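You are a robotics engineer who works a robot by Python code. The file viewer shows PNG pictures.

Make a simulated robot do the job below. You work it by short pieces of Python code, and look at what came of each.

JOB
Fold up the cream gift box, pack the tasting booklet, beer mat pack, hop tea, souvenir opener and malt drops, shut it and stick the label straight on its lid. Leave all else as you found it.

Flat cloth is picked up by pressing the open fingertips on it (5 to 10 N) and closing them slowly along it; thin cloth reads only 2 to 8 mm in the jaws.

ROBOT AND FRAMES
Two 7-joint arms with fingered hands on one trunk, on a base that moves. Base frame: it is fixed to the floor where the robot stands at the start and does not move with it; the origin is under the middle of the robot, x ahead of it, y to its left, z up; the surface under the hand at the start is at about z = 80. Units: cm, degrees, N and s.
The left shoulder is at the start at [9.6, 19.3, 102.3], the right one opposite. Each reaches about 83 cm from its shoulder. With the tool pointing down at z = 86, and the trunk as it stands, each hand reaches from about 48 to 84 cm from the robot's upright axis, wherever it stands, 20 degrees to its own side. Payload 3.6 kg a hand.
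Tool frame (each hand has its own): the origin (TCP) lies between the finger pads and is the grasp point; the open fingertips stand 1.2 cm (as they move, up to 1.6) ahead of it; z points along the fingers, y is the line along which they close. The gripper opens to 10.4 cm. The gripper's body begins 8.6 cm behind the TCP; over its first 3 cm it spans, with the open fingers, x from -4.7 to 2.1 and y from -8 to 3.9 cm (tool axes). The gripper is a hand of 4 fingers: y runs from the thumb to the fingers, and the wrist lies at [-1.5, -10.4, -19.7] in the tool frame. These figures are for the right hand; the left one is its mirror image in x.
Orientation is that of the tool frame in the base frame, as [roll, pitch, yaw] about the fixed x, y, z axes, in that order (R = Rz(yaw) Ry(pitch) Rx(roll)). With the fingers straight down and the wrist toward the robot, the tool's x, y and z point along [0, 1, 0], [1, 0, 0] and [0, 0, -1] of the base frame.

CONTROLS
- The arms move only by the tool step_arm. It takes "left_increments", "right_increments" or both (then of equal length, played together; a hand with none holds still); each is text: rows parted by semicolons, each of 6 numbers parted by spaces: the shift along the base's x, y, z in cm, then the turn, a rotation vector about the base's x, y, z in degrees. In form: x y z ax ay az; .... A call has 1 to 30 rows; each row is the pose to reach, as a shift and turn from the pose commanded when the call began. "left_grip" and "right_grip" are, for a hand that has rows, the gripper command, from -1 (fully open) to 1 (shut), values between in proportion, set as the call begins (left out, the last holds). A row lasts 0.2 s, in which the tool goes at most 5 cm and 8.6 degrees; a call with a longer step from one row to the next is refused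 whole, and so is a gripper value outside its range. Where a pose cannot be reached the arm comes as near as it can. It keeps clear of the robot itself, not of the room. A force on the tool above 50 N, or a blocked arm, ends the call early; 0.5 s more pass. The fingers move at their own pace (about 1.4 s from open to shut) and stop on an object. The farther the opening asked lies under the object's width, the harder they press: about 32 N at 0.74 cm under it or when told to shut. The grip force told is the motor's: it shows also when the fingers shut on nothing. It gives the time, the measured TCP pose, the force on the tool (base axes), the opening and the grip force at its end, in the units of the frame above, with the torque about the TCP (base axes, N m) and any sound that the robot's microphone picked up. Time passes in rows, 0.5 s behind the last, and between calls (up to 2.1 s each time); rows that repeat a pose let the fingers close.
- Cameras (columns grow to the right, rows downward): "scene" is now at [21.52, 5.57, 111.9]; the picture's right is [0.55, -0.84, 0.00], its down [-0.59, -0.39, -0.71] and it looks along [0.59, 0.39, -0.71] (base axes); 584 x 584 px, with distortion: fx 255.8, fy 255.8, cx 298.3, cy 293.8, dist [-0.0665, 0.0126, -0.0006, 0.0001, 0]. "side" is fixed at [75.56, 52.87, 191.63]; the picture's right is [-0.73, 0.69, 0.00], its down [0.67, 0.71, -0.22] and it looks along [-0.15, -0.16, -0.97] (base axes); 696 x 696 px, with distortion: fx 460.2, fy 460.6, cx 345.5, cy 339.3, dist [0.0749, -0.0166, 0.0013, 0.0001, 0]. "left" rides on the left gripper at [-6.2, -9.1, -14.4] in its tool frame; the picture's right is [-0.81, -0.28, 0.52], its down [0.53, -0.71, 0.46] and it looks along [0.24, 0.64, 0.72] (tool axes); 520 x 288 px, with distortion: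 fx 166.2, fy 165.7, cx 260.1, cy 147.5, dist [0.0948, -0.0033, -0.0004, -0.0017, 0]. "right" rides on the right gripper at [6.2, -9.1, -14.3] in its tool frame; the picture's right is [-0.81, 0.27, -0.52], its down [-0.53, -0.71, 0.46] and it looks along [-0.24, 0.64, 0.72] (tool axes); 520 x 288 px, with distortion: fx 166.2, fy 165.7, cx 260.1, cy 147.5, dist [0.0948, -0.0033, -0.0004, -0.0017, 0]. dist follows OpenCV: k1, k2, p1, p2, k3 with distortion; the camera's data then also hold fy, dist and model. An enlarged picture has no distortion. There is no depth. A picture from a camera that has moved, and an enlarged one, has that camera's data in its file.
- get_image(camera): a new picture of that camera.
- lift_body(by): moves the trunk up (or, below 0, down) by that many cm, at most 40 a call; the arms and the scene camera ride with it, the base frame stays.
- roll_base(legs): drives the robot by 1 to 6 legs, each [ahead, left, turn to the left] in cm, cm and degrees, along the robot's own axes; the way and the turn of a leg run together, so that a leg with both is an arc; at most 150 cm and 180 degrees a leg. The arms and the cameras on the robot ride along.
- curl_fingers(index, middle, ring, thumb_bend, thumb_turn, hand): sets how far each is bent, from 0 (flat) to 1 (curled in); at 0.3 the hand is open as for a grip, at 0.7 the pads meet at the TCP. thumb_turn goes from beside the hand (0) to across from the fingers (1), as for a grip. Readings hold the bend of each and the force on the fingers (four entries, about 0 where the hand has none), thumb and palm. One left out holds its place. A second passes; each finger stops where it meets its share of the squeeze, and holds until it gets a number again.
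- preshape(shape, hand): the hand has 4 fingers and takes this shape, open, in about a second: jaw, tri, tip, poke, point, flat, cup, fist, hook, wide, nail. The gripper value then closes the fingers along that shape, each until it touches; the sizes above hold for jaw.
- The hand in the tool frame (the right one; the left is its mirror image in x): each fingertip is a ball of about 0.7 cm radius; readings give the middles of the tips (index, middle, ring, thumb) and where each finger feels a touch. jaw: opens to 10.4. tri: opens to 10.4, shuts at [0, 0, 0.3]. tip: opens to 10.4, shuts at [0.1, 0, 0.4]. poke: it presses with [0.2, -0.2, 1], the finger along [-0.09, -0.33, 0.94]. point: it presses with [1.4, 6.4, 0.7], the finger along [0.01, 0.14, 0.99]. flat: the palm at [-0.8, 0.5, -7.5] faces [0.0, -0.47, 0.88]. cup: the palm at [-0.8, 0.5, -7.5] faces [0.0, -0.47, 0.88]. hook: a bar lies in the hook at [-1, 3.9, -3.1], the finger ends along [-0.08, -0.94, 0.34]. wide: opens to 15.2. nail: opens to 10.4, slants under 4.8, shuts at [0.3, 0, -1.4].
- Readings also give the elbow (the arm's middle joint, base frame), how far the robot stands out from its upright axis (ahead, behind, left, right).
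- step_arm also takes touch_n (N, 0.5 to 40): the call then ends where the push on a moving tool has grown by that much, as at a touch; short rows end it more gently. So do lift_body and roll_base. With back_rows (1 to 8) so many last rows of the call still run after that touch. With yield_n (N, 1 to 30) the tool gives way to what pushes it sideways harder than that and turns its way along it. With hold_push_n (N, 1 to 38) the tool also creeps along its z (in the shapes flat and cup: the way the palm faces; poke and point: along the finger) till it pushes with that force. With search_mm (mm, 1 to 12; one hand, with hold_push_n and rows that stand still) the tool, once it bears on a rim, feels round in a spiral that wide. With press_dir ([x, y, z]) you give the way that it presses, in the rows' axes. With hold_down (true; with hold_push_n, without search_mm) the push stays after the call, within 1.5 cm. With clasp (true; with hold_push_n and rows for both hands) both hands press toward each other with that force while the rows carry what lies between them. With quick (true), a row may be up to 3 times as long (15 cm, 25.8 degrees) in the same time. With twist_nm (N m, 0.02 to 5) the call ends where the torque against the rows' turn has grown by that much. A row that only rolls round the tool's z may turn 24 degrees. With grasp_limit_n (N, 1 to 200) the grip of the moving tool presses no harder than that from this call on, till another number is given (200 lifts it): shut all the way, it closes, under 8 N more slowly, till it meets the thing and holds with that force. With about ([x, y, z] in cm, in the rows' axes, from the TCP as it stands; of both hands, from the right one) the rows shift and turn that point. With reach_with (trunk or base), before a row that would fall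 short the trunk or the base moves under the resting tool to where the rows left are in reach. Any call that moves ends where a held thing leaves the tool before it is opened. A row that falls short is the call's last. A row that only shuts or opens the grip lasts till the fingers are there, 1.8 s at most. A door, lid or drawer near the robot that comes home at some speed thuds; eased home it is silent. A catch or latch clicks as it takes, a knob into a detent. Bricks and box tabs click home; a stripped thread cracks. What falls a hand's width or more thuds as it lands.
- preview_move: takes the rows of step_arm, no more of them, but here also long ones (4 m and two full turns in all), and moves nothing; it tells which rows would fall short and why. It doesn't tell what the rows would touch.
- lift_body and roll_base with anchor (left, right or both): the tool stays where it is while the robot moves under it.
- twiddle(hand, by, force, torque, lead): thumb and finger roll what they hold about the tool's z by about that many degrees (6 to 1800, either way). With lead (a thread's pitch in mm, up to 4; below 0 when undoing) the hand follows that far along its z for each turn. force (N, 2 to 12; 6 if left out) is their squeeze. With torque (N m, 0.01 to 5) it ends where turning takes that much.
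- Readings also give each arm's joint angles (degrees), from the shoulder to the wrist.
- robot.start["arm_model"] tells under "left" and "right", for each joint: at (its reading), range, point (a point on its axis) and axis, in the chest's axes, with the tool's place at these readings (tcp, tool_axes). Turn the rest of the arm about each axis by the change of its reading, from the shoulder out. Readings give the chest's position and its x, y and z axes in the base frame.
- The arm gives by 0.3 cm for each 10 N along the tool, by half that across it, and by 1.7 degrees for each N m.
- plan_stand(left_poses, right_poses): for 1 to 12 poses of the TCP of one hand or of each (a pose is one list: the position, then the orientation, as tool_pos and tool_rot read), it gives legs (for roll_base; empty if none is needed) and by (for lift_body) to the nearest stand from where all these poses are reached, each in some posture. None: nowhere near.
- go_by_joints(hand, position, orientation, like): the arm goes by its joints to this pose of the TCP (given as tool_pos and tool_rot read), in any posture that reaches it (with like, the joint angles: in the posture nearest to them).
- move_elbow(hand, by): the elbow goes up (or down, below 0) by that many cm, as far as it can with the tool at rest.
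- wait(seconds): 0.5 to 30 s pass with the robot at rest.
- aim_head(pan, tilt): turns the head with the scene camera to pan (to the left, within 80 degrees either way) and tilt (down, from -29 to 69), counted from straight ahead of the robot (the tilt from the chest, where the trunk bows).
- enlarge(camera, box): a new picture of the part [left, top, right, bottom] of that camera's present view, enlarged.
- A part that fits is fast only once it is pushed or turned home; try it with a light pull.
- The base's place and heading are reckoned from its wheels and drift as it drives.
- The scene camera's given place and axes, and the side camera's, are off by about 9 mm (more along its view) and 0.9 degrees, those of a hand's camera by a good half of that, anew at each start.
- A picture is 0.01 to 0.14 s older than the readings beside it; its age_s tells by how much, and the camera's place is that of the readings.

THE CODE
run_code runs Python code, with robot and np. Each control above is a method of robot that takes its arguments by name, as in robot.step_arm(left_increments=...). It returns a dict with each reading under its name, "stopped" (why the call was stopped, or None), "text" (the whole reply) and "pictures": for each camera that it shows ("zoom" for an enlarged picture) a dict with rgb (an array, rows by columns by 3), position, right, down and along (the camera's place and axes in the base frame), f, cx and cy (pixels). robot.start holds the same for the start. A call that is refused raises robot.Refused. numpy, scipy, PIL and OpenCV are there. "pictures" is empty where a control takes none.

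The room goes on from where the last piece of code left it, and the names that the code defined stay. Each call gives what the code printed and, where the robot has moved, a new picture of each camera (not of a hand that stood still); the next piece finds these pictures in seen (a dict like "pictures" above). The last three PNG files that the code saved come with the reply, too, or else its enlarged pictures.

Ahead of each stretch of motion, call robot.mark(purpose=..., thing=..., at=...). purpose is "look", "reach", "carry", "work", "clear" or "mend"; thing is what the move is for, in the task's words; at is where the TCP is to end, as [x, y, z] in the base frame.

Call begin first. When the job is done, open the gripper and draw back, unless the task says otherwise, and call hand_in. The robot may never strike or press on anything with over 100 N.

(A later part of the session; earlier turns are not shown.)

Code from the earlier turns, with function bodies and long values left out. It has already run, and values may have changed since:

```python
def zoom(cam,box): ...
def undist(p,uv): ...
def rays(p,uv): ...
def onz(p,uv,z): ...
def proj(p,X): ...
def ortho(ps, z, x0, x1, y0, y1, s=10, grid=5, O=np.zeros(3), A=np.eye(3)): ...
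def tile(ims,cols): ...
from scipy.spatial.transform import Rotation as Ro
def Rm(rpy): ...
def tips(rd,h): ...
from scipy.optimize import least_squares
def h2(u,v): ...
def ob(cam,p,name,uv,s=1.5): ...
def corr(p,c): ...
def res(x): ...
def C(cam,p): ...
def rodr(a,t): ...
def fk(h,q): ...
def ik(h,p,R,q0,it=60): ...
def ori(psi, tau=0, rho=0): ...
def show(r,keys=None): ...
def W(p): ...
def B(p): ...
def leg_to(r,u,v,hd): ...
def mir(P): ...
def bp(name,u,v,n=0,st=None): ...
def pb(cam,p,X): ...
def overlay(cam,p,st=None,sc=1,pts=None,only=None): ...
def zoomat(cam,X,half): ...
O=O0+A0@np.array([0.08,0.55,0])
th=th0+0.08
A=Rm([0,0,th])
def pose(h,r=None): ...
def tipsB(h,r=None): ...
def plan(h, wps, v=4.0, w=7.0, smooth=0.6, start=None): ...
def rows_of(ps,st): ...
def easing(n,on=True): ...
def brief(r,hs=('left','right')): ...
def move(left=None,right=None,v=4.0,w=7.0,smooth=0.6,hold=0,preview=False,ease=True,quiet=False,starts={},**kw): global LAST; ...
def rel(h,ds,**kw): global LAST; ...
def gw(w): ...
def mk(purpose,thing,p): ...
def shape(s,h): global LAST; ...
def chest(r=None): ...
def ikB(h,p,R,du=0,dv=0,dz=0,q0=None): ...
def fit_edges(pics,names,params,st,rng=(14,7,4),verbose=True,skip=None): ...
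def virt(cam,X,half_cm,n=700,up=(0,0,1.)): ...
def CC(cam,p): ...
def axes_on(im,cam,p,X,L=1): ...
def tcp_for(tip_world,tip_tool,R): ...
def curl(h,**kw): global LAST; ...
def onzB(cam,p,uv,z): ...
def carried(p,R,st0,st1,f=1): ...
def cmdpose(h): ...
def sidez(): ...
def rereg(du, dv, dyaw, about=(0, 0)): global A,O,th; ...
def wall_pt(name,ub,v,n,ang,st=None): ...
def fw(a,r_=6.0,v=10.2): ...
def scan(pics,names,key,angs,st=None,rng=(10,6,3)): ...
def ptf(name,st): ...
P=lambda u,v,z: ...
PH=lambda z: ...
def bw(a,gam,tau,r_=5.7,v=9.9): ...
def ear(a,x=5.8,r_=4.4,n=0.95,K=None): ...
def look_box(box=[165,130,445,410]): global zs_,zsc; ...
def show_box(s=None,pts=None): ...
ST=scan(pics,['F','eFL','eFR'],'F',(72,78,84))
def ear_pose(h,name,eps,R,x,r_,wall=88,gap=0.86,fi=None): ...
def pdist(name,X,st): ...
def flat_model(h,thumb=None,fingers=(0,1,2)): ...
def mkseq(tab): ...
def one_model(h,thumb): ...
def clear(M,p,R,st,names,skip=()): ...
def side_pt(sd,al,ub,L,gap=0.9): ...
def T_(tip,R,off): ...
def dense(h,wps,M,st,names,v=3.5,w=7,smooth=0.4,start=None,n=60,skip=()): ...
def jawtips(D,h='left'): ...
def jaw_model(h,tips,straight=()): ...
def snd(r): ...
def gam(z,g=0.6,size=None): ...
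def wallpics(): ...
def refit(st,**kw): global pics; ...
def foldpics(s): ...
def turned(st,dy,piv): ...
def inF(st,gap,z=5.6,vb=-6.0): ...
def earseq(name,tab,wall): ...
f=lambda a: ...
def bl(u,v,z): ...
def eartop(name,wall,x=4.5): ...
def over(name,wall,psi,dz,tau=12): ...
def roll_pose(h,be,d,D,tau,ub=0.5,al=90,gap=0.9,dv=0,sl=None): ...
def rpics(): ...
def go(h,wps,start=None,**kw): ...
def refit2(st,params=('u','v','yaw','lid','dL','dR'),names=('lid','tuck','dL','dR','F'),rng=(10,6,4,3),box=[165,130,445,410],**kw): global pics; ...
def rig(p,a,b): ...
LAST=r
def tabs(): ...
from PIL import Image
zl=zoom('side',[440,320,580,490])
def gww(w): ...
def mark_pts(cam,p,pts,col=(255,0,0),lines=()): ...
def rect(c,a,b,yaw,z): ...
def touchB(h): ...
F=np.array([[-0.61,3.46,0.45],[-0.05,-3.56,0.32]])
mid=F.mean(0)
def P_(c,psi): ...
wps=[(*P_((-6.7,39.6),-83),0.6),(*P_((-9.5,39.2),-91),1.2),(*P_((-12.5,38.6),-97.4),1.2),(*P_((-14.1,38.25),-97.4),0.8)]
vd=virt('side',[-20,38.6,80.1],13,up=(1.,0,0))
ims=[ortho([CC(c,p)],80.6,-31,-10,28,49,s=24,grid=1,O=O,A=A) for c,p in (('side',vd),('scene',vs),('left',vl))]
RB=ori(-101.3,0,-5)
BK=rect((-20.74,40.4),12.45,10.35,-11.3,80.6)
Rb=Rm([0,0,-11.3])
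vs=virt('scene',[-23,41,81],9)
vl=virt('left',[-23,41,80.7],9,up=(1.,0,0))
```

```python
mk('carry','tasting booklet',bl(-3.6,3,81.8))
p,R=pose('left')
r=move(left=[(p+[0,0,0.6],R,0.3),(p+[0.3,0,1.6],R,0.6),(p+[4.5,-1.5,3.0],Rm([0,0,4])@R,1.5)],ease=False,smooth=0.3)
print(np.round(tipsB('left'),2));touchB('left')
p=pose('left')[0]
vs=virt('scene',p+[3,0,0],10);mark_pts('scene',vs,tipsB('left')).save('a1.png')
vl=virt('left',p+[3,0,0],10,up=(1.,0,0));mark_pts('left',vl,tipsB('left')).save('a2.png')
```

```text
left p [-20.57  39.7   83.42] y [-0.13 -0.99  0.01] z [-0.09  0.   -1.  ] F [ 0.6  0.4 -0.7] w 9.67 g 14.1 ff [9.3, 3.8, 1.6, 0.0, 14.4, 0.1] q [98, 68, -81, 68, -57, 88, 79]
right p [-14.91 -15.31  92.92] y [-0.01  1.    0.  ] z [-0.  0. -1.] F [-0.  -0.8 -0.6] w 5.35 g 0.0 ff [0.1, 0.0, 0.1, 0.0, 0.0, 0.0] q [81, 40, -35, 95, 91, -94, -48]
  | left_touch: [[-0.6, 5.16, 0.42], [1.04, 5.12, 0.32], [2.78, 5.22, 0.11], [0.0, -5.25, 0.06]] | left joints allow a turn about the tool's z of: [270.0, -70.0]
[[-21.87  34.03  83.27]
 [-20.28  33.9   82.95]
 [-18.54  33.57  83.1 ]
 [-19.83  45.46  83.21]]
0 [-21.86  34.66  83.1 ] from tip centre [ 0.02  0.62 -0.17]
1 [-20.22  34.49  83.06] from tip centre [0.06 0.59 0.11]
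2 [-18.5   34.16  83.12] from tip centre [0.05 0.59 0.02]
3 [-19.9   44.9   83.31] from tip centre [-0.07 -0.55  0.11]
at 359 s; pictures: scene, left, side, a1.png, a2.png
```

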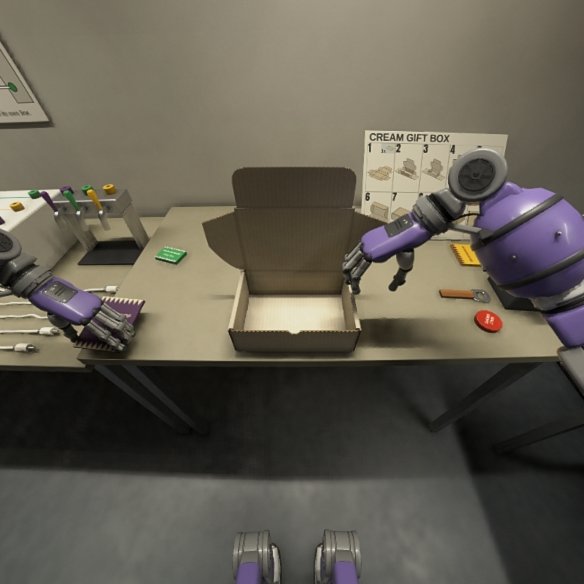

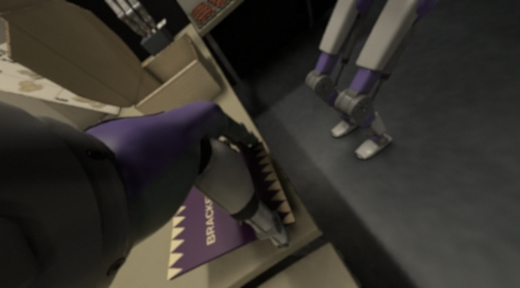

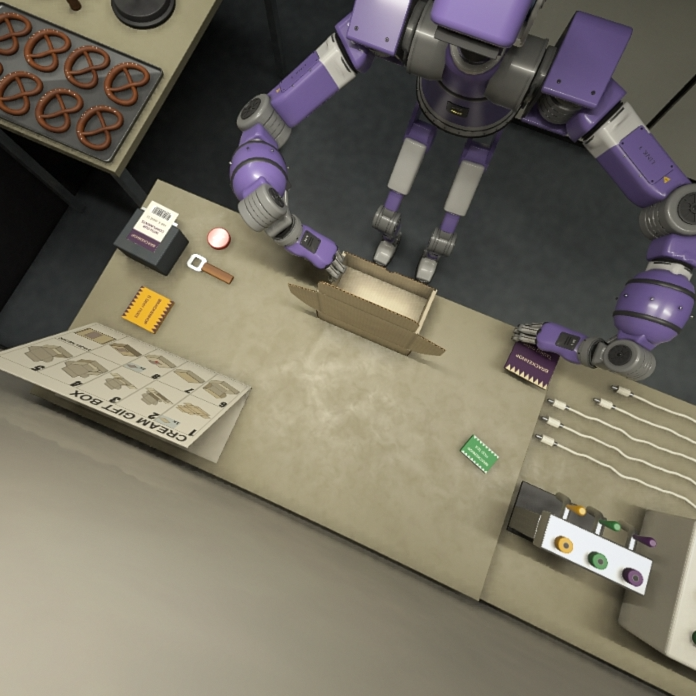

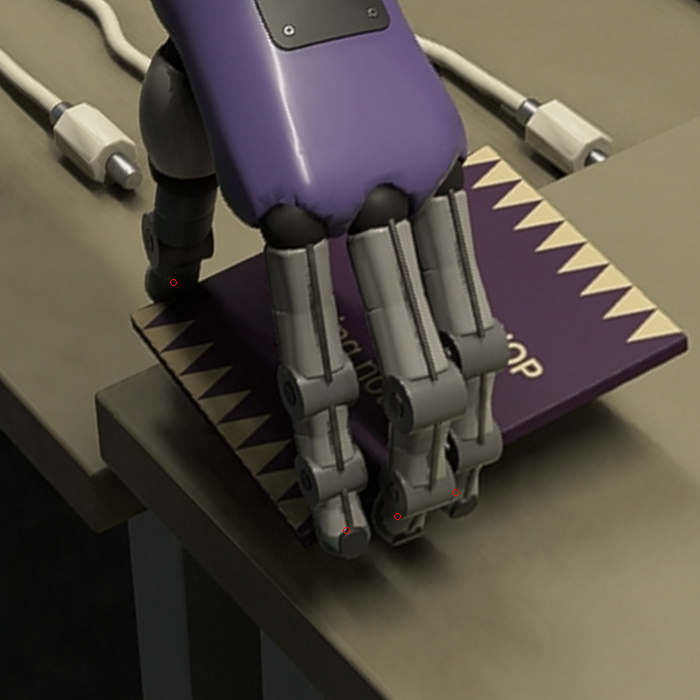

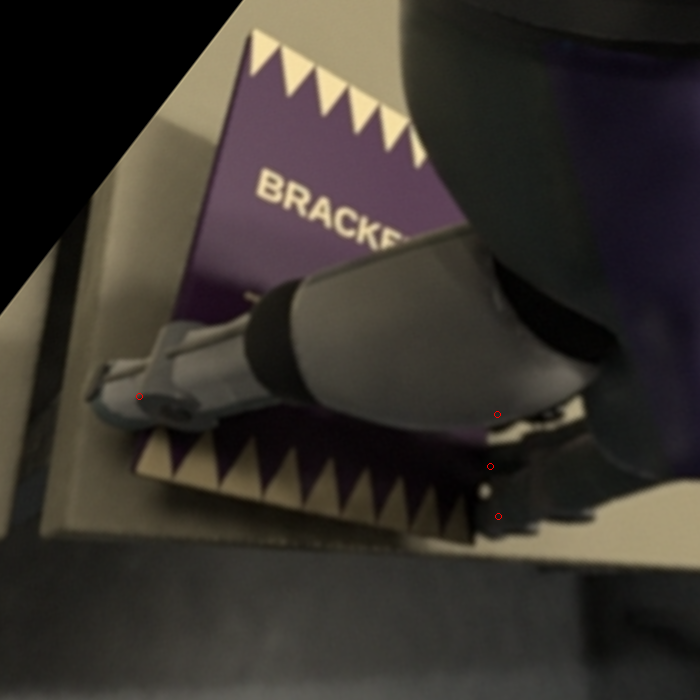

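```python
def fit_rect(obs,a,b,x0):
    # obs: (cam,pic,(sx,sy),uv)
    def res(x):
        R=Ro.from_rotvec(x[3:]).as_matrix()
        return np.concatenate([pb(c,p,x[:3]+R@[s[0]*a/2,s[1]*b/2,0])[0]-uv for c,p,s,uv in obs])
    so=least_squares(res,x0);print('res',np.round(so.fun,1));return so.x[:3],Ro.from_rotvec(so.x[3:]).as_matrix()
c,Ro_=fit_rect([('scene',vs,(-1,1),(131,315)),('scene',vs,(1,1),(487,146)),('scene',vs,(1,-1),(688,334)),('left',vl,(1,1),(253,29)),('left',vl,(-1,1),(135,470)),('left',vl,(-1,-1),(475,541))],12.45,10.35,[-16,39,84,0,0,-0.1])
print(c,Ro.from_matrix(Ro_).as_euler('xyz',degrees=True))
p,R=pose('left');cT=R.T@(c-p);RT=R.T@Ro_;print('in tool',cT)
# place: booklet square with the box, centre at blank (0.7,3.0), pitched 3 deg (far end up)
def bk_pose(u,v,z,pitch):
    Rk=Rm([0,0,ST['yaw']])@Rm([0,-pitch,0]);Rt=Rk@RT.T;return bl(u,v,z)-Rt@cT,Rt
pe,Re=bk_pose(0.7,3.0,81.3,2)
print(pe,np.round(Re,3))
M=jaw_model('left',LAST['left_fingertips'])
names=['F','K','lid','dL','iL','iR','sL','tab']
print(clear(M,pe,Re,ST,names))
corn=lambda p,R:np.array([p+R@(cT+RT@[x*6.22,y*5.18,-0.55]) for x in(-1,1) for y in(-1,1)])
print(np.round(corn(pe,Re),2))
```

```text
res [ 0.6 -0.8  0.9 -0.6 -2.1 -2.  -0.8  2.7  3.1 -1.3 -2.4  0.8]
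[-15.92994941  39.37677082  83.80901852] [-0.36905292 -7.69626506 -6.65530374]
in tool [ 4.59122339 -0.27242699 -0.78645947]
[-17.10967574   2.40208165  81.37246765] [[ 0.983 -0.024 -0.184]
 [-0.025 -1.     0.001]
 [-0.184  0.003 -0.983]]
{'F': '2.4 t0', 'K': '5.8 palm', 'lid': '2.5 wrist', 'dL': '2.2 wrist', 'iL': '1.4 wrist', 'iR': '6.8 c1', 'sL': '1.4 wrist', 'tab': '-0.3 t2'}
[[-18.71  -2.53  80.53]
 [-18.57   7.83  80.53]
 [ -6.28  -2.7   80.97]
 [ -6.14   7.65  80.97]]
at 359 s; pictures: none, as the robot has not moved
```

```python
pe,Re=bk_pose(0.75,2.8,81.55,4); p1,_=bk_pose(0.2,2.8,91.0,4); p2,_=bk_pose(0.3,2.8,85,4);p3,_=bk_pose(0.7,2.8,82.2,4)
p,R=pose('left')
wps=[((-19.3,34,89),Rm([0,0,3])@R),((-18.3,22,91.6),Re),(p1+[0,2,0.4],Re),(p1+[0,0,-1.5],Re,2.5),(p2,Re,2.5),(p3,Re,1.5)]
dense('left',wps,M,ST,names,smooth=0.6)
Pb=np.array([np.r_[cT+RT@[x*6.22,y*5.18,-0.3],0.3] for x in np.linspace(-1,1,7) for y in np.linspace(-1,1,7)])
dense('left',wps,(Pb,['bk']*len(Pb)),ST,names,smooth=0.6)
move(left=wps,preview=True);print(clear(M,pe,Re,ST,names),np.round(corn(pe,Re),2))
```

```text
{'F': (2.1, 't0', 0.78), 'K': (6.2, 'palm', 1.0), 'lid': (3.1, 'wrist', 1.0), 'dL': (2.9, 'wrist', 0.98), 'iL': (1.5, 'thumb', 0.71), 'iR': (6.6, 'c1', 0.88), 'sL': (1.5, 'thumb', 0.71), 'tab': (0.5, 't1', 1.0)}
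{'F': (1.6, 'bk', 0.78), 'K': (0.6, 'bk', 1.0), 'lid': (1.4, 'bk', 0.73), 'dL': (1.5, 'bk', 0.68), 'iL': (1.8, 'bk', 0.68), 'iR': (8.6, 'bk', 0.83), 'sL': (1.8, 'bk', 0.68), 'tab': (0.8, 'bk', 1.0)}
16 rows: every row is in reach
left fingertips at the last pose, as now bent (base frame): [[43.1, 30.2, 81.8], [44.7, 30.9, 81.4], [46.3, 31.4, 81.4], [39.4, 41.1, 81.8]]
{'F': '2.4 t0', 'K': '6.1 palm', 'lid': '3.1 wrist', 'dL': '2.8 wrist', 'iL': '1.7 wrist', 'iR': '6.6 c1', 'sL': '1.7 wrist', 'tab': '-0.2 t1'} [[-18.64  -2.73  80.57]
 [-18.49   7.62  80.57]
 [ -6.23  -2.91  81.44]
 [ -6.09   7.45  81.44]]
at 359 s; pictures: scene, side
```

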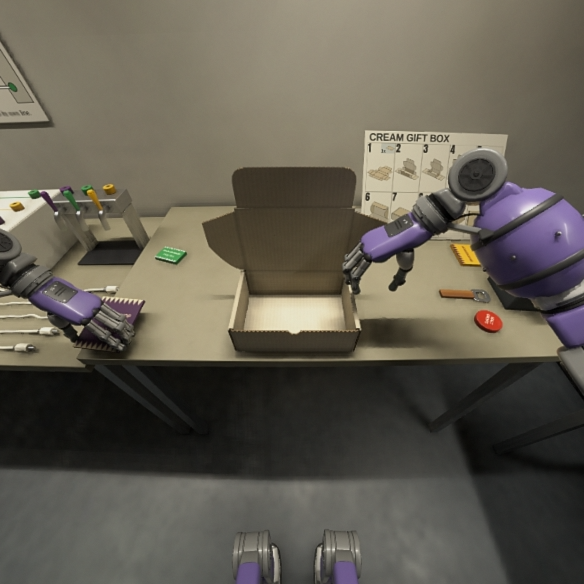

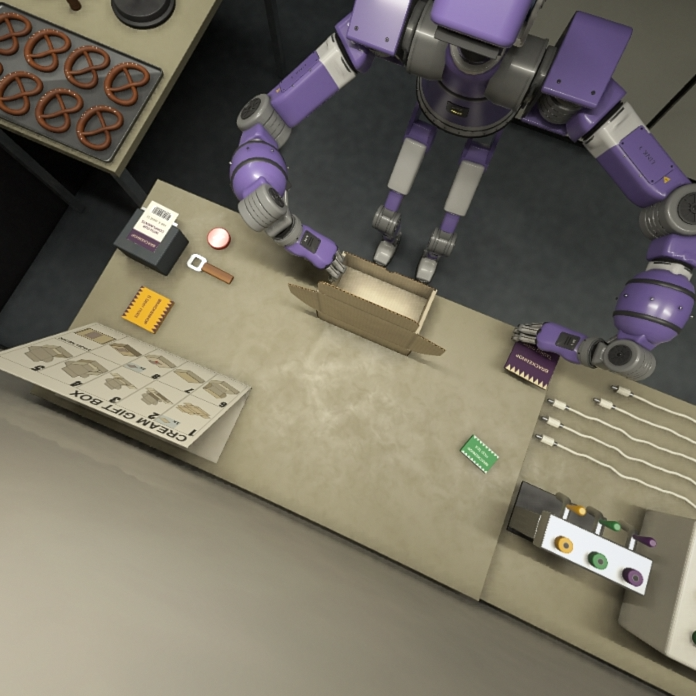

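```python
wps=[((-19.3,34,89.5),Rm([0,0,3])@R),((-18.3,23,92.2),Re),(p1+[0,2,0.9],Re),(p1+[0,0,-1.5],Re,2.5),(p2,Re,2.5),(pe+[0,0,0.35],Re,1.3)]
r=move(left=wps,v=3.5)
print(np.round(tipsB('left'),2))
vr=virt('right',bl(0,2,81),13,up=(1.,0,0));Image.fromarray(vr['rgb']).save('a1.png')
vs=virt('scene',bl(0,0,84),15);overlay('scene',vs,ST).save('a2.png')
```

```text
left p [-16.98   2.08  81.83] y [-0.02 -1.    0.  ] z [-0.15  0.   -0.99] F [-0.2 -0.1 -0.7] w 10.11 g 14.2 ff [7.7, 4.2, 2.3, 0.1, 13.8, 0.0] q [100, 34, -86, 86, -73, 59, 134]
right p [-14.93 -15.31  92.9 ] y [-0.01  1.    0.  ] z [-0.  0. -1.] F [ 0.1 -0.   0.9] w 5.35 g 0.0 ff [0.0, 0.0, 0.0, 0.1, 0.0, 0.0] q [81, 40, -35, 95, 91, -93, -48]
  | left_touch: [[-0.49, 5.28, 0.41], [1.18, 5.29, 0.29], [2.61, 5.3, 0.08], [-0.03, -5.19, 0.17]] | left joints allow a turn about the tool's z of: [140.0, -20.0]
[[-17.61  -3.73  81.62]
 [-16.04  -3.76  81.43]
 [-14.45  -3.77  81.38]
 [-16.9    7.81  81.61]]
at 363 s; pictures: scene, left, side, a1.png, a2.png
```

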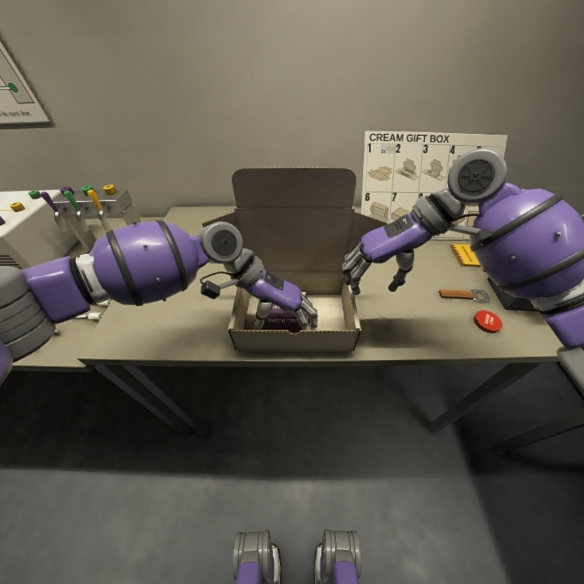

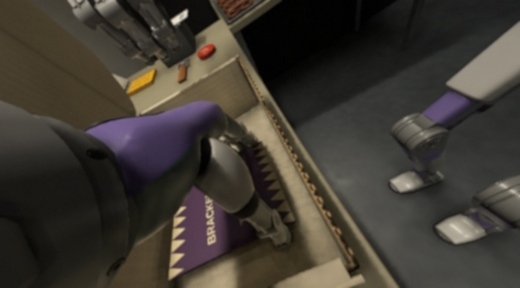

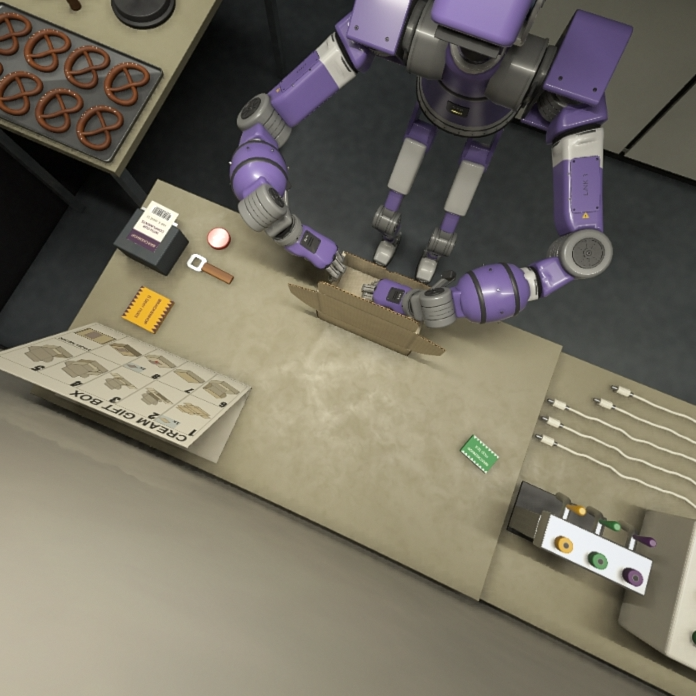

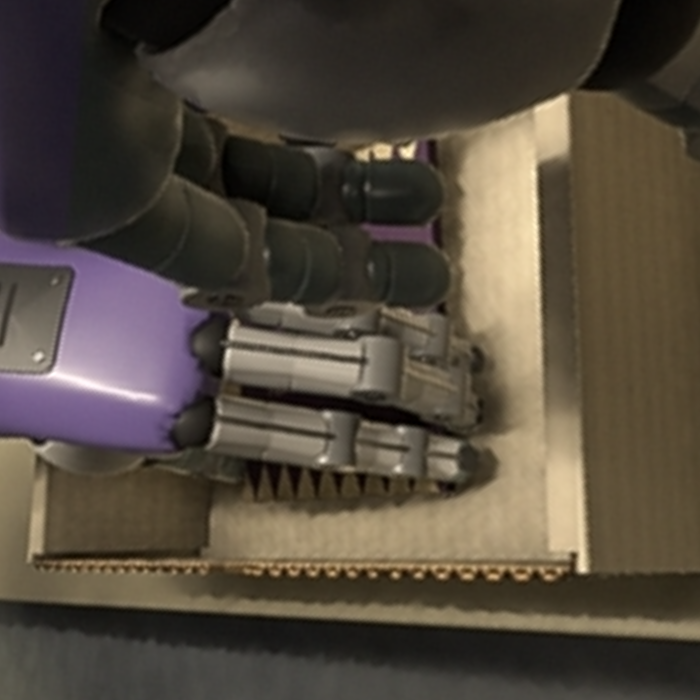

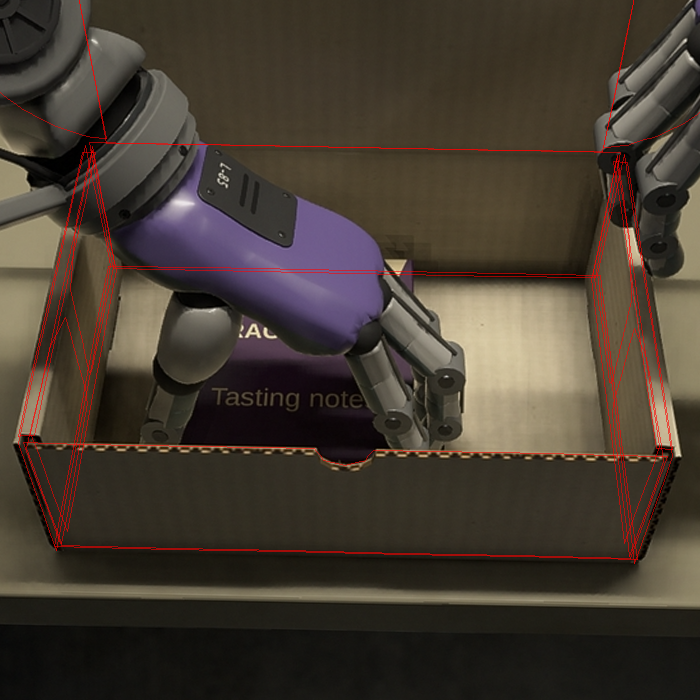

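```python
r=move(left=[(pe+[0.05,0,0.08],Re,0.3)],ease=False,quiet=True)
mk('clear','tasting booklet',pe+[0,0,0.1])
r=move(left=[(pe+[0.05,0,0.08],Re,0.3)],left_grip=gww(11.4),hold=1,ease=False)
print(LAST['text'])
for du,dv in ((10,0),(12,0),(12,-3),(14,-3),(14,0)):
    o=[]
    for h,p,R in (('right',(9.5,-52.5,81.1),ori(-4,0,4)),('left',(10.2,35.3,81.2),ori(-20)),('right',bl(1,3,82.5),ori(89)),('left',bl(1,5.5,83.5),ori(-90))):
        q,e,mg,pts=ikB(h,p,R,du,dv); o.append((np.round(q).astype(int).tolist(),np.round(e,2),np.round(mg)))
    print(du,dv);[print('   ',x) for x in o]
```

```text
left p [-16.95   2.14  81.54] y [-0.02 -1.    0.  ] z [-0.15  0.   -0.99] F [ 0.8 -0.1 -0.4] w 10.76 g 0.0 ff [0.0, 0.0, 0.1, 0.0, 0.0, 0.1] q [100, 33, -86, 86, -73, 59, 133]
right p [-14.93 -15.31  92.9 ] y [-0.01  1.    0.  ] z [-0.01  0.   -1.  ] F [-0.3 -0.3  0.7] w 5.35 g 0.1 ff [0.0, 0.0, 0.0, 0.0, 0.0, 0.0] q [81, 40, -35, 95, 91, -93, -48]
  | left joints allow a turn about the tool's z of: [140.0, -20.0]
time_s: 364.5
left_tool_pos: [41.71, 35.83, 81.54]
left_tool_rot: [179.8, 8.6, 22.1]
left_force: [0.8, 0.2, -0.4]
left_wrist_torque: [-0.03, -0.02, -0.01]
left_gripper_width: 10.76
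left_grasp_force: 0.0
left_shape: wide
left_bend: [0.29, 0.29, 0.29, 0.36, 0.97]
left_finger forces: [0.0, 0.0, 0.1, 0.0, 0.0, 0.1]
left_fingertips: [[-0.58, 5.97, 0.29], [1.18, 6.22, 0.23], [2.7, 6.08, -0.11], [-0.05, -6.11, 0.07]]
left_joint angles: [99.7, 33.4, -86.3, 86.2, -73.1, 59.1, 133.4]
left_elbow: [15.99, 58.91, 105.38]
right_tool_pos: [50.51, 20.63, 92.9]
right_tool_rot: [179.9, -0.3, -156.1]
right_force: [-0.1, -0.4, 0.7]
right_wrist_torque: [0.05, 0.02, -0.01]
right_gripper_width: 5.35
right_grasp_force: 0.1
right_shape: jaw
right_bend: [0.49, 0.49, 0.49, 0.5, 1.0]
right_finger forces: [0.0, 0.0, 0.0, 0.0, 0.0, 0.0]
right_fingertips: [[0.61, 3.44, 0.42], [-1.13, 3.53, 0.35], [-2.81, 3.49, -0.04], [-0.04, -3.55, 0.33]]
right_joint angles: [80.6, 40.0, -35.1, 95.2, 90.8, -93.4, -48.5]
right_elbow: [39.83, -9.26, 100.79]
left joints allow a turn about the tool's z of: [140.0, -20.0]
trunk travel left (down, up): [-38.3, 15.3]
robot x, y, heading: [-1.09, 14.8, 23.6]
stands out: [58.1, 26.4, 40.8, 45.9]
chest position: [3.83, 16.67, 115.91]
chest axes: [[0.7982, 0.3452, -0.4936], [-0.397, 0.9178, 0.0], [0.453, 0.1959, 0.8697]]
head pan, tilt: [0.0, 48.0]
10 0
    ([90, 41, -26, 24, 64, -54, -31], np.float64(0.0), np.float64(22.0))
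    ([77, 42, -32, 61, 64, -60, -22], np.float64(0.0), np.float64(55.0))
    ([77, 28, -61, 106, 72, -71, -26], np.float64(0.0), np.float64(38.0))
    ([75, 41, -55, 111, 81, -71, -35], np.float64(0.0), np.float64(33.0))
12 0
    ([80, 47, -25, 40, 65, -56, -22], np.float64(0.0), np.float64(38.0))
    ([73, 45, -31, 68, 64, -60, -18], np.float64(0.0), np.float64(55.0))
    ([76, 30, -61, 111, 70, -71, -23], np.float64(0.0), np.float64(33.0))
    ([73, 43, -55, 115, 80, -71, -32], np.float64(0.0), np.float64(29.0))
12 -3
    ([75, 48, -25, 51, 63, -56, -13], np.float64(0.0), np.float64(49.0))
    ([74, 46, -30, 63, 68, -60, -24], np.float64(0.0), np.float64(55.0))
    ([77, 25, -63, 108, 67, -71, -20], np.float64(0.0), np.float64(36.0))
    ([71, 47, -52, 116, 83, -71, -37], np.float64(0.0), np.float64(28.0))
14 -3
    ([69, 52, -24, 59, 64, -56, -9], np.float64(0.0), np.float64(57.0))
    ([69, 50, -29, 70, 68, -60, -21], np.float64(0.0), np.float64(55.0))
    ([76, 26, -64, 113, 65, -71, -17], np.float64(0.0), np.float64(31.0))
    ([68, 49, -51, 120, 81, -71, -34], np.float64(0.0), np.float64(24.0))
14 0
    ([73, 51, -23, 50, 67, -56, -17], np.float64(0.0), np.float64(48.0))
    ([68, 49, -30, 75, 65, -60, -15], np.float64(0.0), np.float64(55.0))
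    ([74, 31, -62, 115, 68, -71, -20], np.float64(0.0), np.float64(29.0))
    ([71, 45, -54, 120, 78, -71, -30], np.float64(0.0), np.float64(24.0))
at 364 s; pictures: scene, left, side
```

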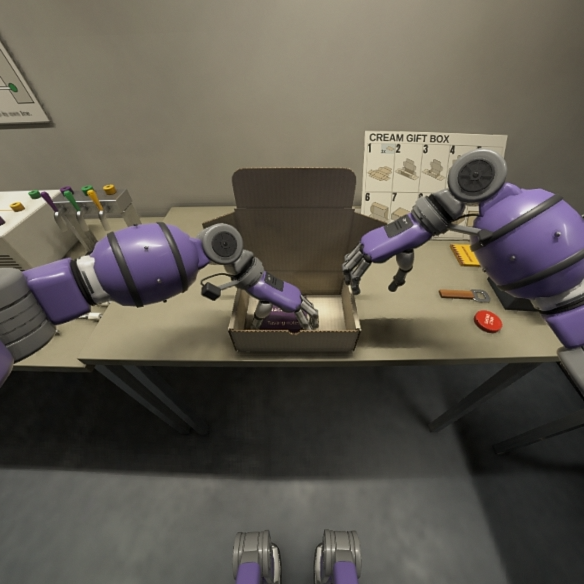

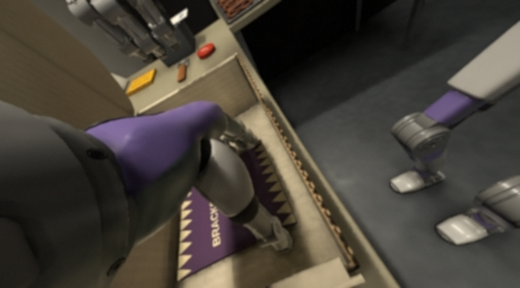

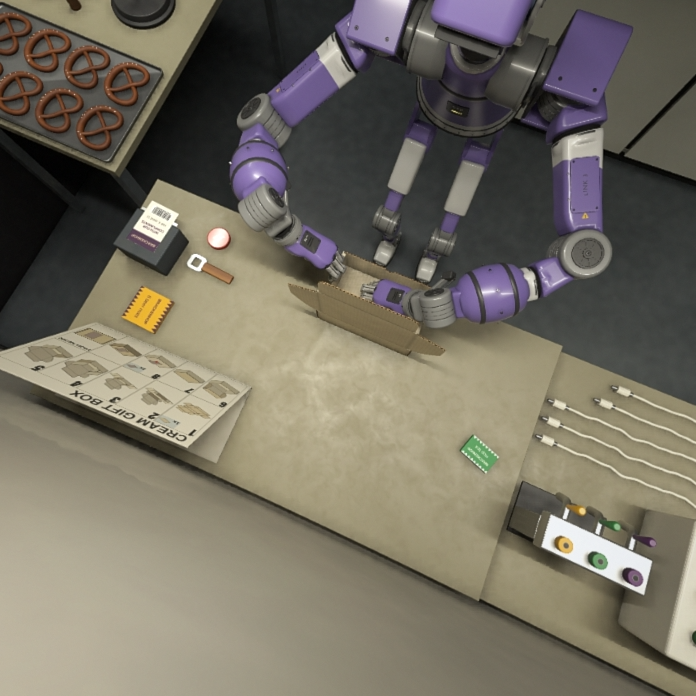

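```python
p,R=pose('left')
wl=[(p+[0,0,3],R,2.5),(p+[0,0.5,10.5],ori(-90,0,-4)),((-15,20,93),ori(-75)),((-10,33,92),ori(-45)),((-3,38,89),ori(-20))]
wr=[((-15,-22,95),ori(75)),((-12,-38,96.5),ori(35)),((-6.5,-49.5,96),ori(-4,0,4))]
dense('left',wl,jaw_model('left',LAST['left_fingertips']),ST,names)
move(left=wl,right=wr,preview=True)
def joints_along(h,wps,q0=None,n=12,du=0,dv=0,start=None):
    fn=plan(h,wps,4,7,0.6,start)[0];q=np.array(q0 if q0 is not None else LAST[h+'_joint angles'],float)
    for s_ in np.linspace(0,1,n):
        pp,RR=fn(s_);q,e,mg,pts=ikB(h,pp,RR,du,dv,0,q);print(np.round(pp,1),np.round(q).astype(int).tolist(),round(float(e),2),round(float(mg)))
joints_along('left',wl)
```

```text
{'F': (2.5, 't0', 0.0), 'K': (6.0, 'palm', 0.0), 'lid': (2.9, 'wrist', 0.0), 'dL': (2.7, 'wrist', 0.0), 'iL': (1.5, 'thumb', 0.14), 'iR': (6.4, 'c1', 0.0), 'sL': (1.5, 'thumb', 0.14), 'tab': (0.1, 't1', 0.0)}
17 rows: every row is in reach
left fingertips at the last pose, as now bent (base frame): [[46.2, 74.0, 88.6], [46.3, 75.7, 88.6], [46.1, 77.4, 88.9], [33.8, 73.9, 88.8]]
right fingertips at the last pose, as now bent (base frame): [[74.9, -5.7, 95.7], [75.5, -7.2, 95.7], [76.1, -8.8, 95.8], [68.6, -8.5, 95.7]]
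[-16.9   2.1  81.5] [102, 34, -90, 86, -70, 57, 132] 0.0 40
[-16.9   2.2  85.5] [110, 35, -94, 90, -66, 56, 135] 0.0 37
[-16.9   3.   90.4] [118, 39, -97, 96, -64, 55, 139] 0.0 33
[-16.5   7.   92.3] [121, 46, -97, 100, -65, 55, 140] 0.0 32
[-15.8  12.5  92.6] [119, 54, -94, 101, -66, 57, 138] 0.0 34
[-15.2  18.   92.9] [116, 61, -90, 101, -67, 59, 136] 0.0 36
[-13.9  22.7  92.8] [115, 66, -88, 99, -68, 59, 137] 0.0 35
[-12.3  26.9  92.5] [114, 69, -87, 95, -70, 57, 140] 0.0 32
[-10.7  31.1  92.1] [113, 70, -87, 91, -71, 55, 144] 0.0 28
[-8.4 34.1 91.3] [114, 69, -89, 86, -74, 52, 150] 0.0 22
[-5.7 36.1 90.2] [115, 67, -93, 80, -77, 48, 158] 0.0 14
[-3. 38. 89.] [116, 63, -96, 73, -81, 44, 167] 0.0 5
at 364 s; pictures: scene, side
```

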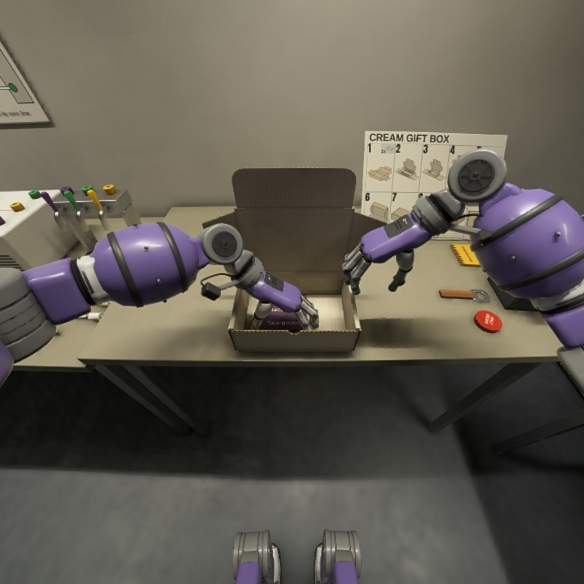

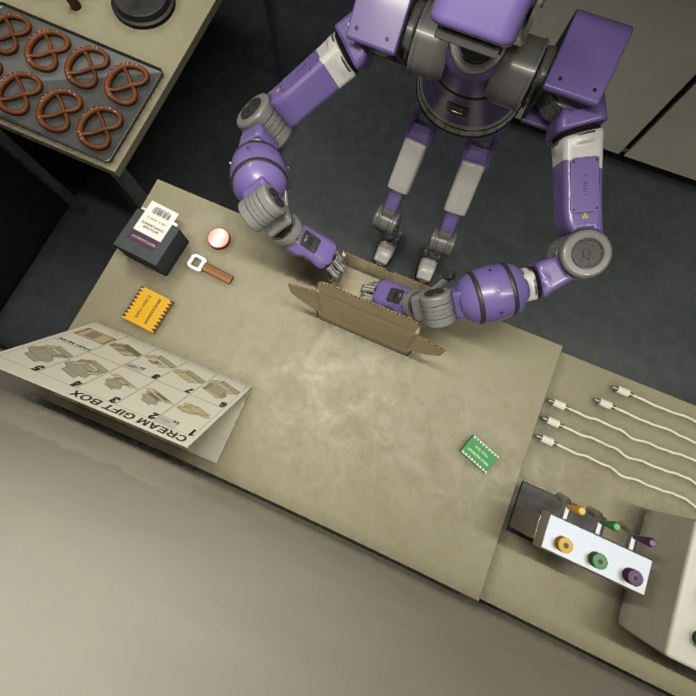

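```python
mk('reach','beer mat pack',[5.5,-52.5,96])
r=move(left=wl,right=wr,right_grip=-1)
vs=virt('scene',bl(0,0,84),15);overlay('scene',vs,ST).save('a1.png')
x,y,h0=r['robot x, y, heading'];rb=B([x,y,0]);print('robot',rb,h0-th)
leg=leg_to(r,rb[0]+12,rb[1]-3,h0-th);print(leg)
LAST=robot.roll_base(legs=[leg]);brief(LAST);print(LAST['robot x, y, heading'])
```

```text
left p [-3.14 38.04 88.6 ] y [ 0.94 -0.34  0.  ] z [-0. -0. -1.] F [-0.2  0.1  0.1] w 11.1 g 0.2 ff [0.0, 0.0, 0.0, 0.0, 0.0, 0.0] q [106, 63, -82, 73, -86, 48, 167]
right p [ -6.68 -49.51  96.13] y [ 1.   -0.07 -0.  ] z [ 0.    0.07 -1.  ] F [-0.3 -0.2  0.9] w 9.5 g 0.0 ff [0.1, 0.0, 0.1, 0.1, 0.0, 0.0] q [77, 61, -21, 74, 66, -75, 0]
  | left joints allow a turn about the tool's z of: [50.0, 0.0] | right joints allow a turn about the tool's z of: [120.0, -50.0]
robot [-64.5894571   -0.09340793   0.        ] 0.1277570400573289
[11.993280831041076, -3.026749891844819, 0.0]
left p [ 9.68 34.55 88.72] y [ 0.94 -0.35 -0.  ] z [-0. -0. -1.] F [ 0.4 -0.6  0.2] w 11.1 g 0.0 ff [0.1, 0.0, 0.0, 0.1, 0.1, 0.1] q [106, 63, -83, 73, -87, 48, 167]
right p [  5.48 -53.    96.06] y [ 1.   -0.07 -0.  ] z [ 0.    0.06 -1.  ] F [-0.4 -1.  -0.3] w 9.52 g 0.0 ff [0.0, 0.0, 0.1, 0.1, 0.0, 0.0] q [76, 62, -21, 74, 66, -74, 0]
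[11.12, 16.2, 23.0]
at 371 s; pictures: scene, right, left, side, a1.png
```

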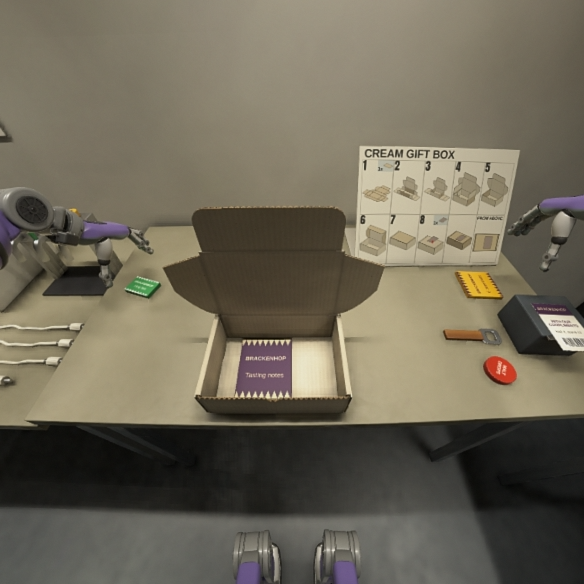

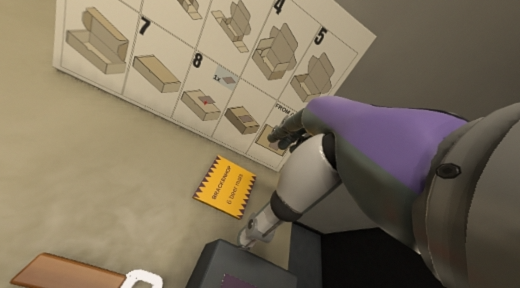

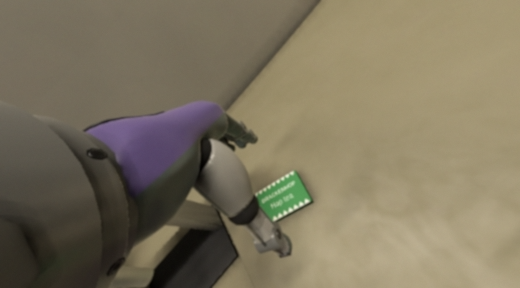

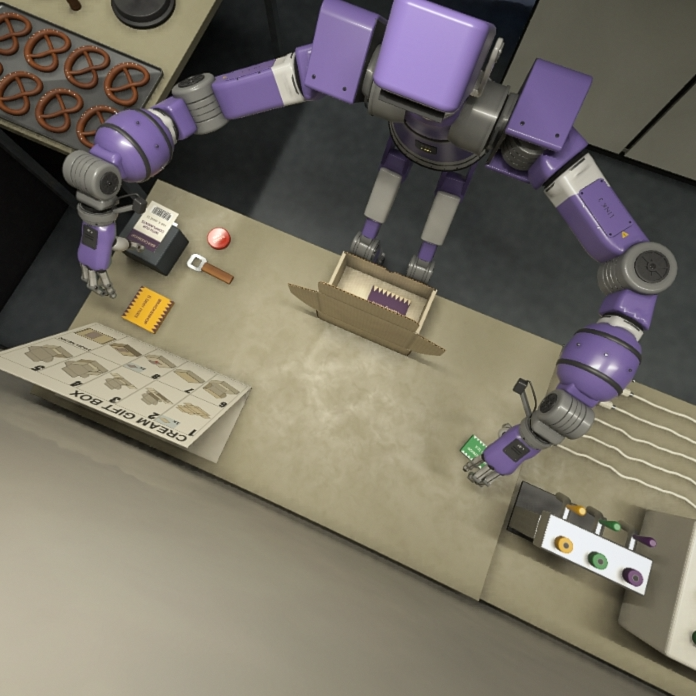

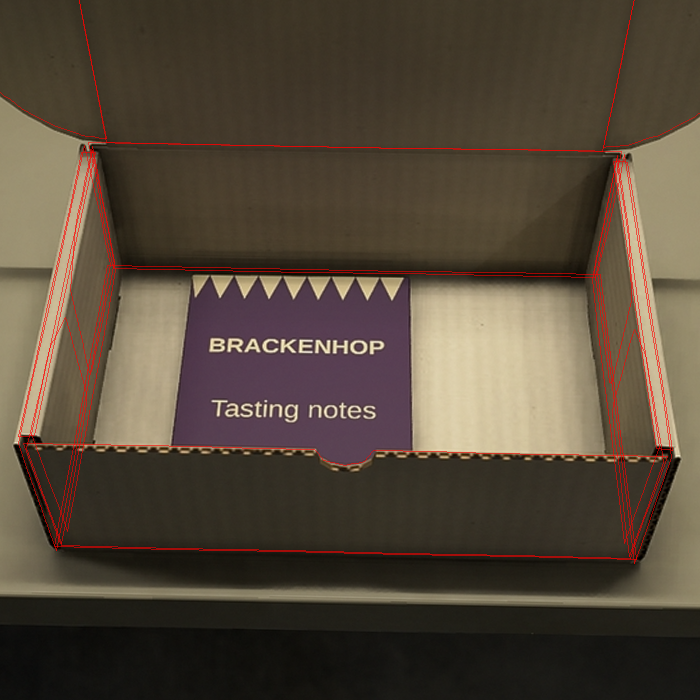

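```python
print(LAST['right_fingertips'],LAST['right_bend'],LAST['left_fingertips'])
P={}
P['ms']=virt('side',[9.5,-52.5,81.3],8,up=(1.,0,0));P['mc']=virt('scene',[9.5,-52.5,81.3],8);P['mr']=virt('right',[9.5,-52.5,81.3],8,up=(1.,0,0))
P['tc']=virt('scene',[10.2,35.3,81.2],8);P['tl']=virt('left',[10.2,35.3,81.2],8,up=(1.,0,0))
ims=[ortho([CC(c,P[k])],81.4,2,17,-60,-45,s=30,grid=1,O=O,A=A) for c,k in (('side','ms'),('scene','mc'),('right','mr'))]
ims+=[ortho([CC(c,p)],81.25,3,18,28,43,s=30,grid=1,O=O,A=A) for c,p in (('side',zl),('scene',P['tc']),('left',P['tl']))]
tile(ims,3).save('a1.png')
vs=virt('scene',bl(0,0,90),22);overlay('scene',vs,ST).save('a2.png')
```

```text
[[0.59, 5.85, 0.27], [-1.14, 5.93, 0.42], [-2.78, 5.97, 0.0], [0.04, -6.0, 0.1]] [0.31, 0.3, 0.3, 0.34, 0.97] [[-0.58, 5.97, 0.29], [1.08, 6.37, 0.08], [2.83, 6.42, -0.36], [-0.01, -6.4, -0.11]]
at 375 s; pictures: a1.png, a2.png
```

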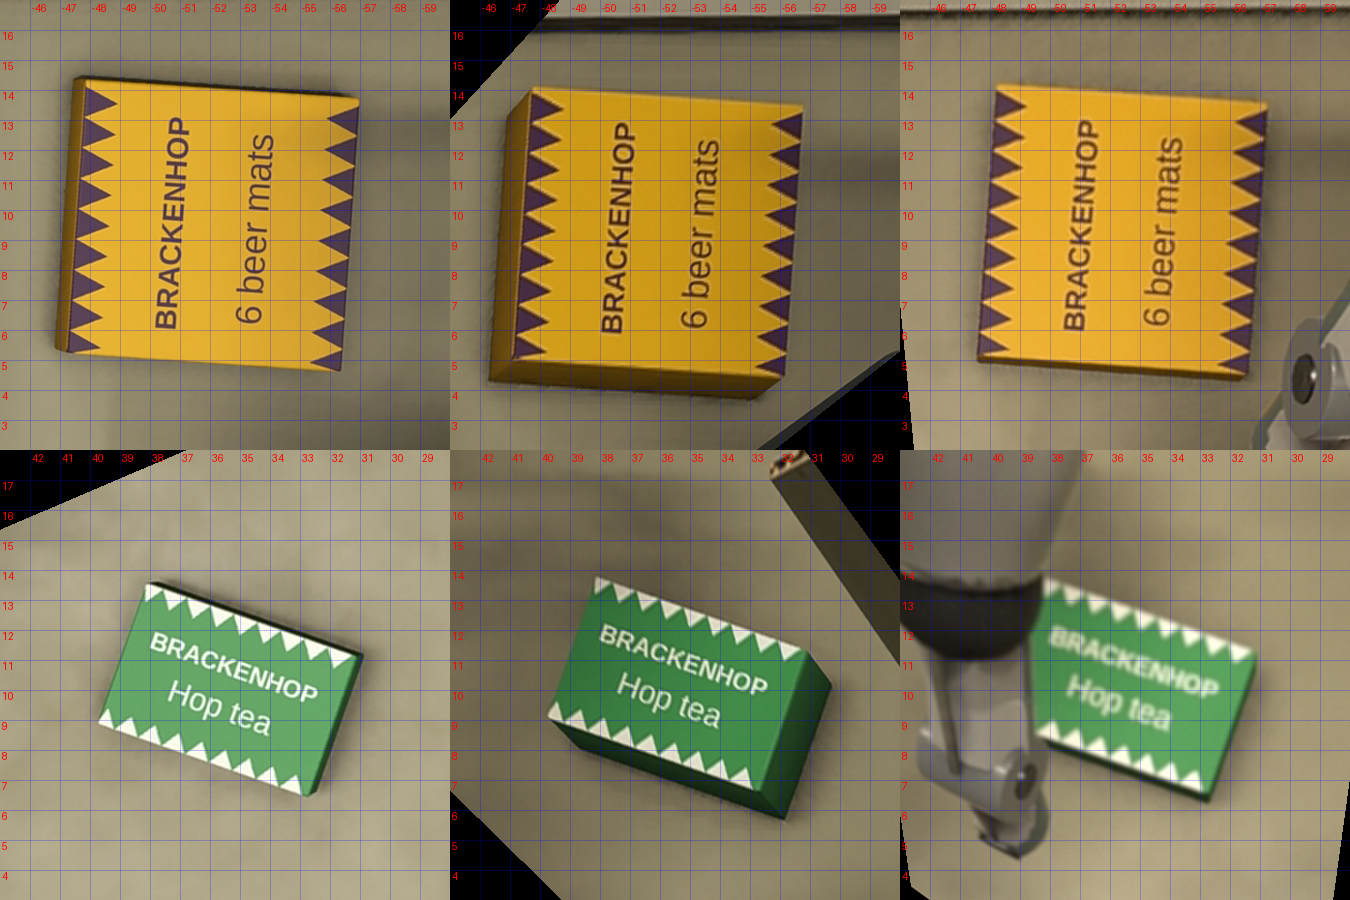

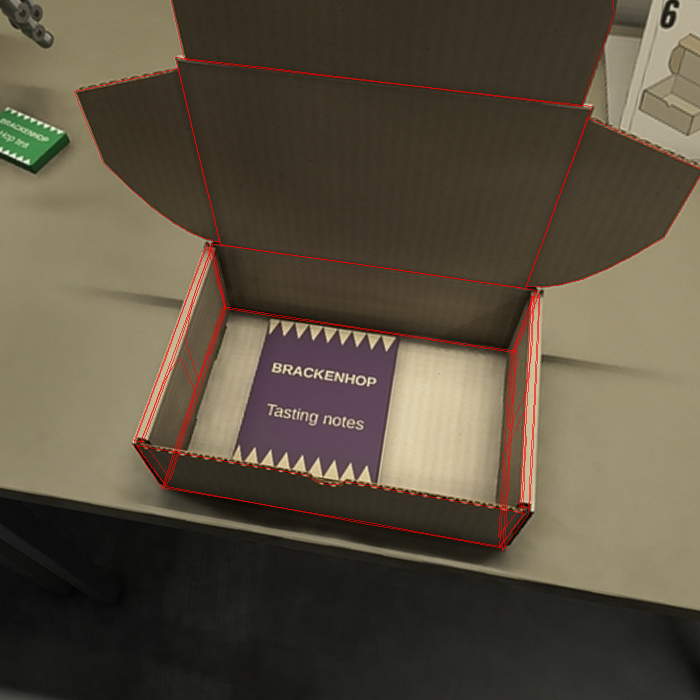

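```python
RM=ori(-3.8,0.6,4);RTe=ori(-18.5,0.6,-3)
wr=[((9.2,-51.8,89),RM),((9.38,-51.75,85),RM,3),((9.38,-51.75,82.9),RM,1.5)]
wl=[((10.07,35.12,85),RTe),((10.07,35.12,82.9),RTe,1.5)]
move(left=wl,right=wr,preview=True)
mk('reach','beer mat pack',[9.38,-51.75,81.2])
r=move(left=wl,right=wr,left_grip=gww(6.6))
MT=rect((9.38,-52.25),9.05,9.05,-3.8,81.25);TE=rect((10.2,35.5),4.85,7.45,-18.5,81.25)
print(np.round((tipsB('right')-[9.38,-52.25,80.05])@Rm([0,0,-3.8]),2));print(np.round((tipsB('left')-[10.2,35.5,80.05])@Rm([0,0,-18.5]),2))
a=virt('right',[9.4,-52.3,81.3],8,up=(1.,0,0));mark_pts('right',a,tipsB('right'),lines=[MT]).save('a1.png')
a=virt('left',[10.2,35.5,81.3],6,up=(1.,0,0));mark_pts('left',a,tipsB('left'),lines=[TE]).save('a2.png')
a=virt('scene',[9.4,-52.3,82],9);mark_pts('scene',a,tipsB('right'),lines=[MT]).save('a3.png')
```

```text
6 rows: every row is in reach
left fingertips at the last pose, as now bent (base frame): [[59.2, 76.6, 82.8], [59.4, 78.4, 82.8], [59.3, 80.1, 83.1], [46.8, 76.2, 82.9]]
right fingertips at the last pose, as now bent (base frame): [[92.5, -0.6, 82.8], [93.2, -2.2, 82.6], [93.9, -3.8, 82.9], [81.6, -5.2, 82.8]]
left p [10.08 35.2  82.82] y [ 0.95 -0.32  0.01] z [-0.01 -0.05 -1.  ] F [0.2 1.  0.2] w 6.61 g 0.1 ff [0.0, 0.1, 0.0, 0.0, 0.0, 0.1] q [98, 59, -81, 65, -81, 42, 161]
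right p [  9.57 -51.8   83.05] y [ 1.   -0.07  0.01] z [ 0.02  0.07 -1.  ] F [0.2 0.7 0.6] w 9.52 g 0.2 ff [0.0, 0.0, 0.0, 0.0, 0.0, 0.1] q [72, 50, -23, 58, 61, -58, -8]
  | left joints allow a turn about the tool's z of: [30.0, 0.0] | right joints allow a turn about the tool's z of: [100.0, -30.0]
[[ 6.02  1.05  2.83]
 [ 6.09 -0.67  2.57]
 [ 6.12 -2.33  2.87]
 [-5.84  0.53  2.84]]
[[ 3.84 -0.89  2.45]
 [ 4.    0.71  2.34]
 [ 4.1   2.37  2.59]
 [-4.05 -0.32  2.45]]
at 380 s; pictures: scene, right, left, side, a1.png, a2.png, a3.png
```

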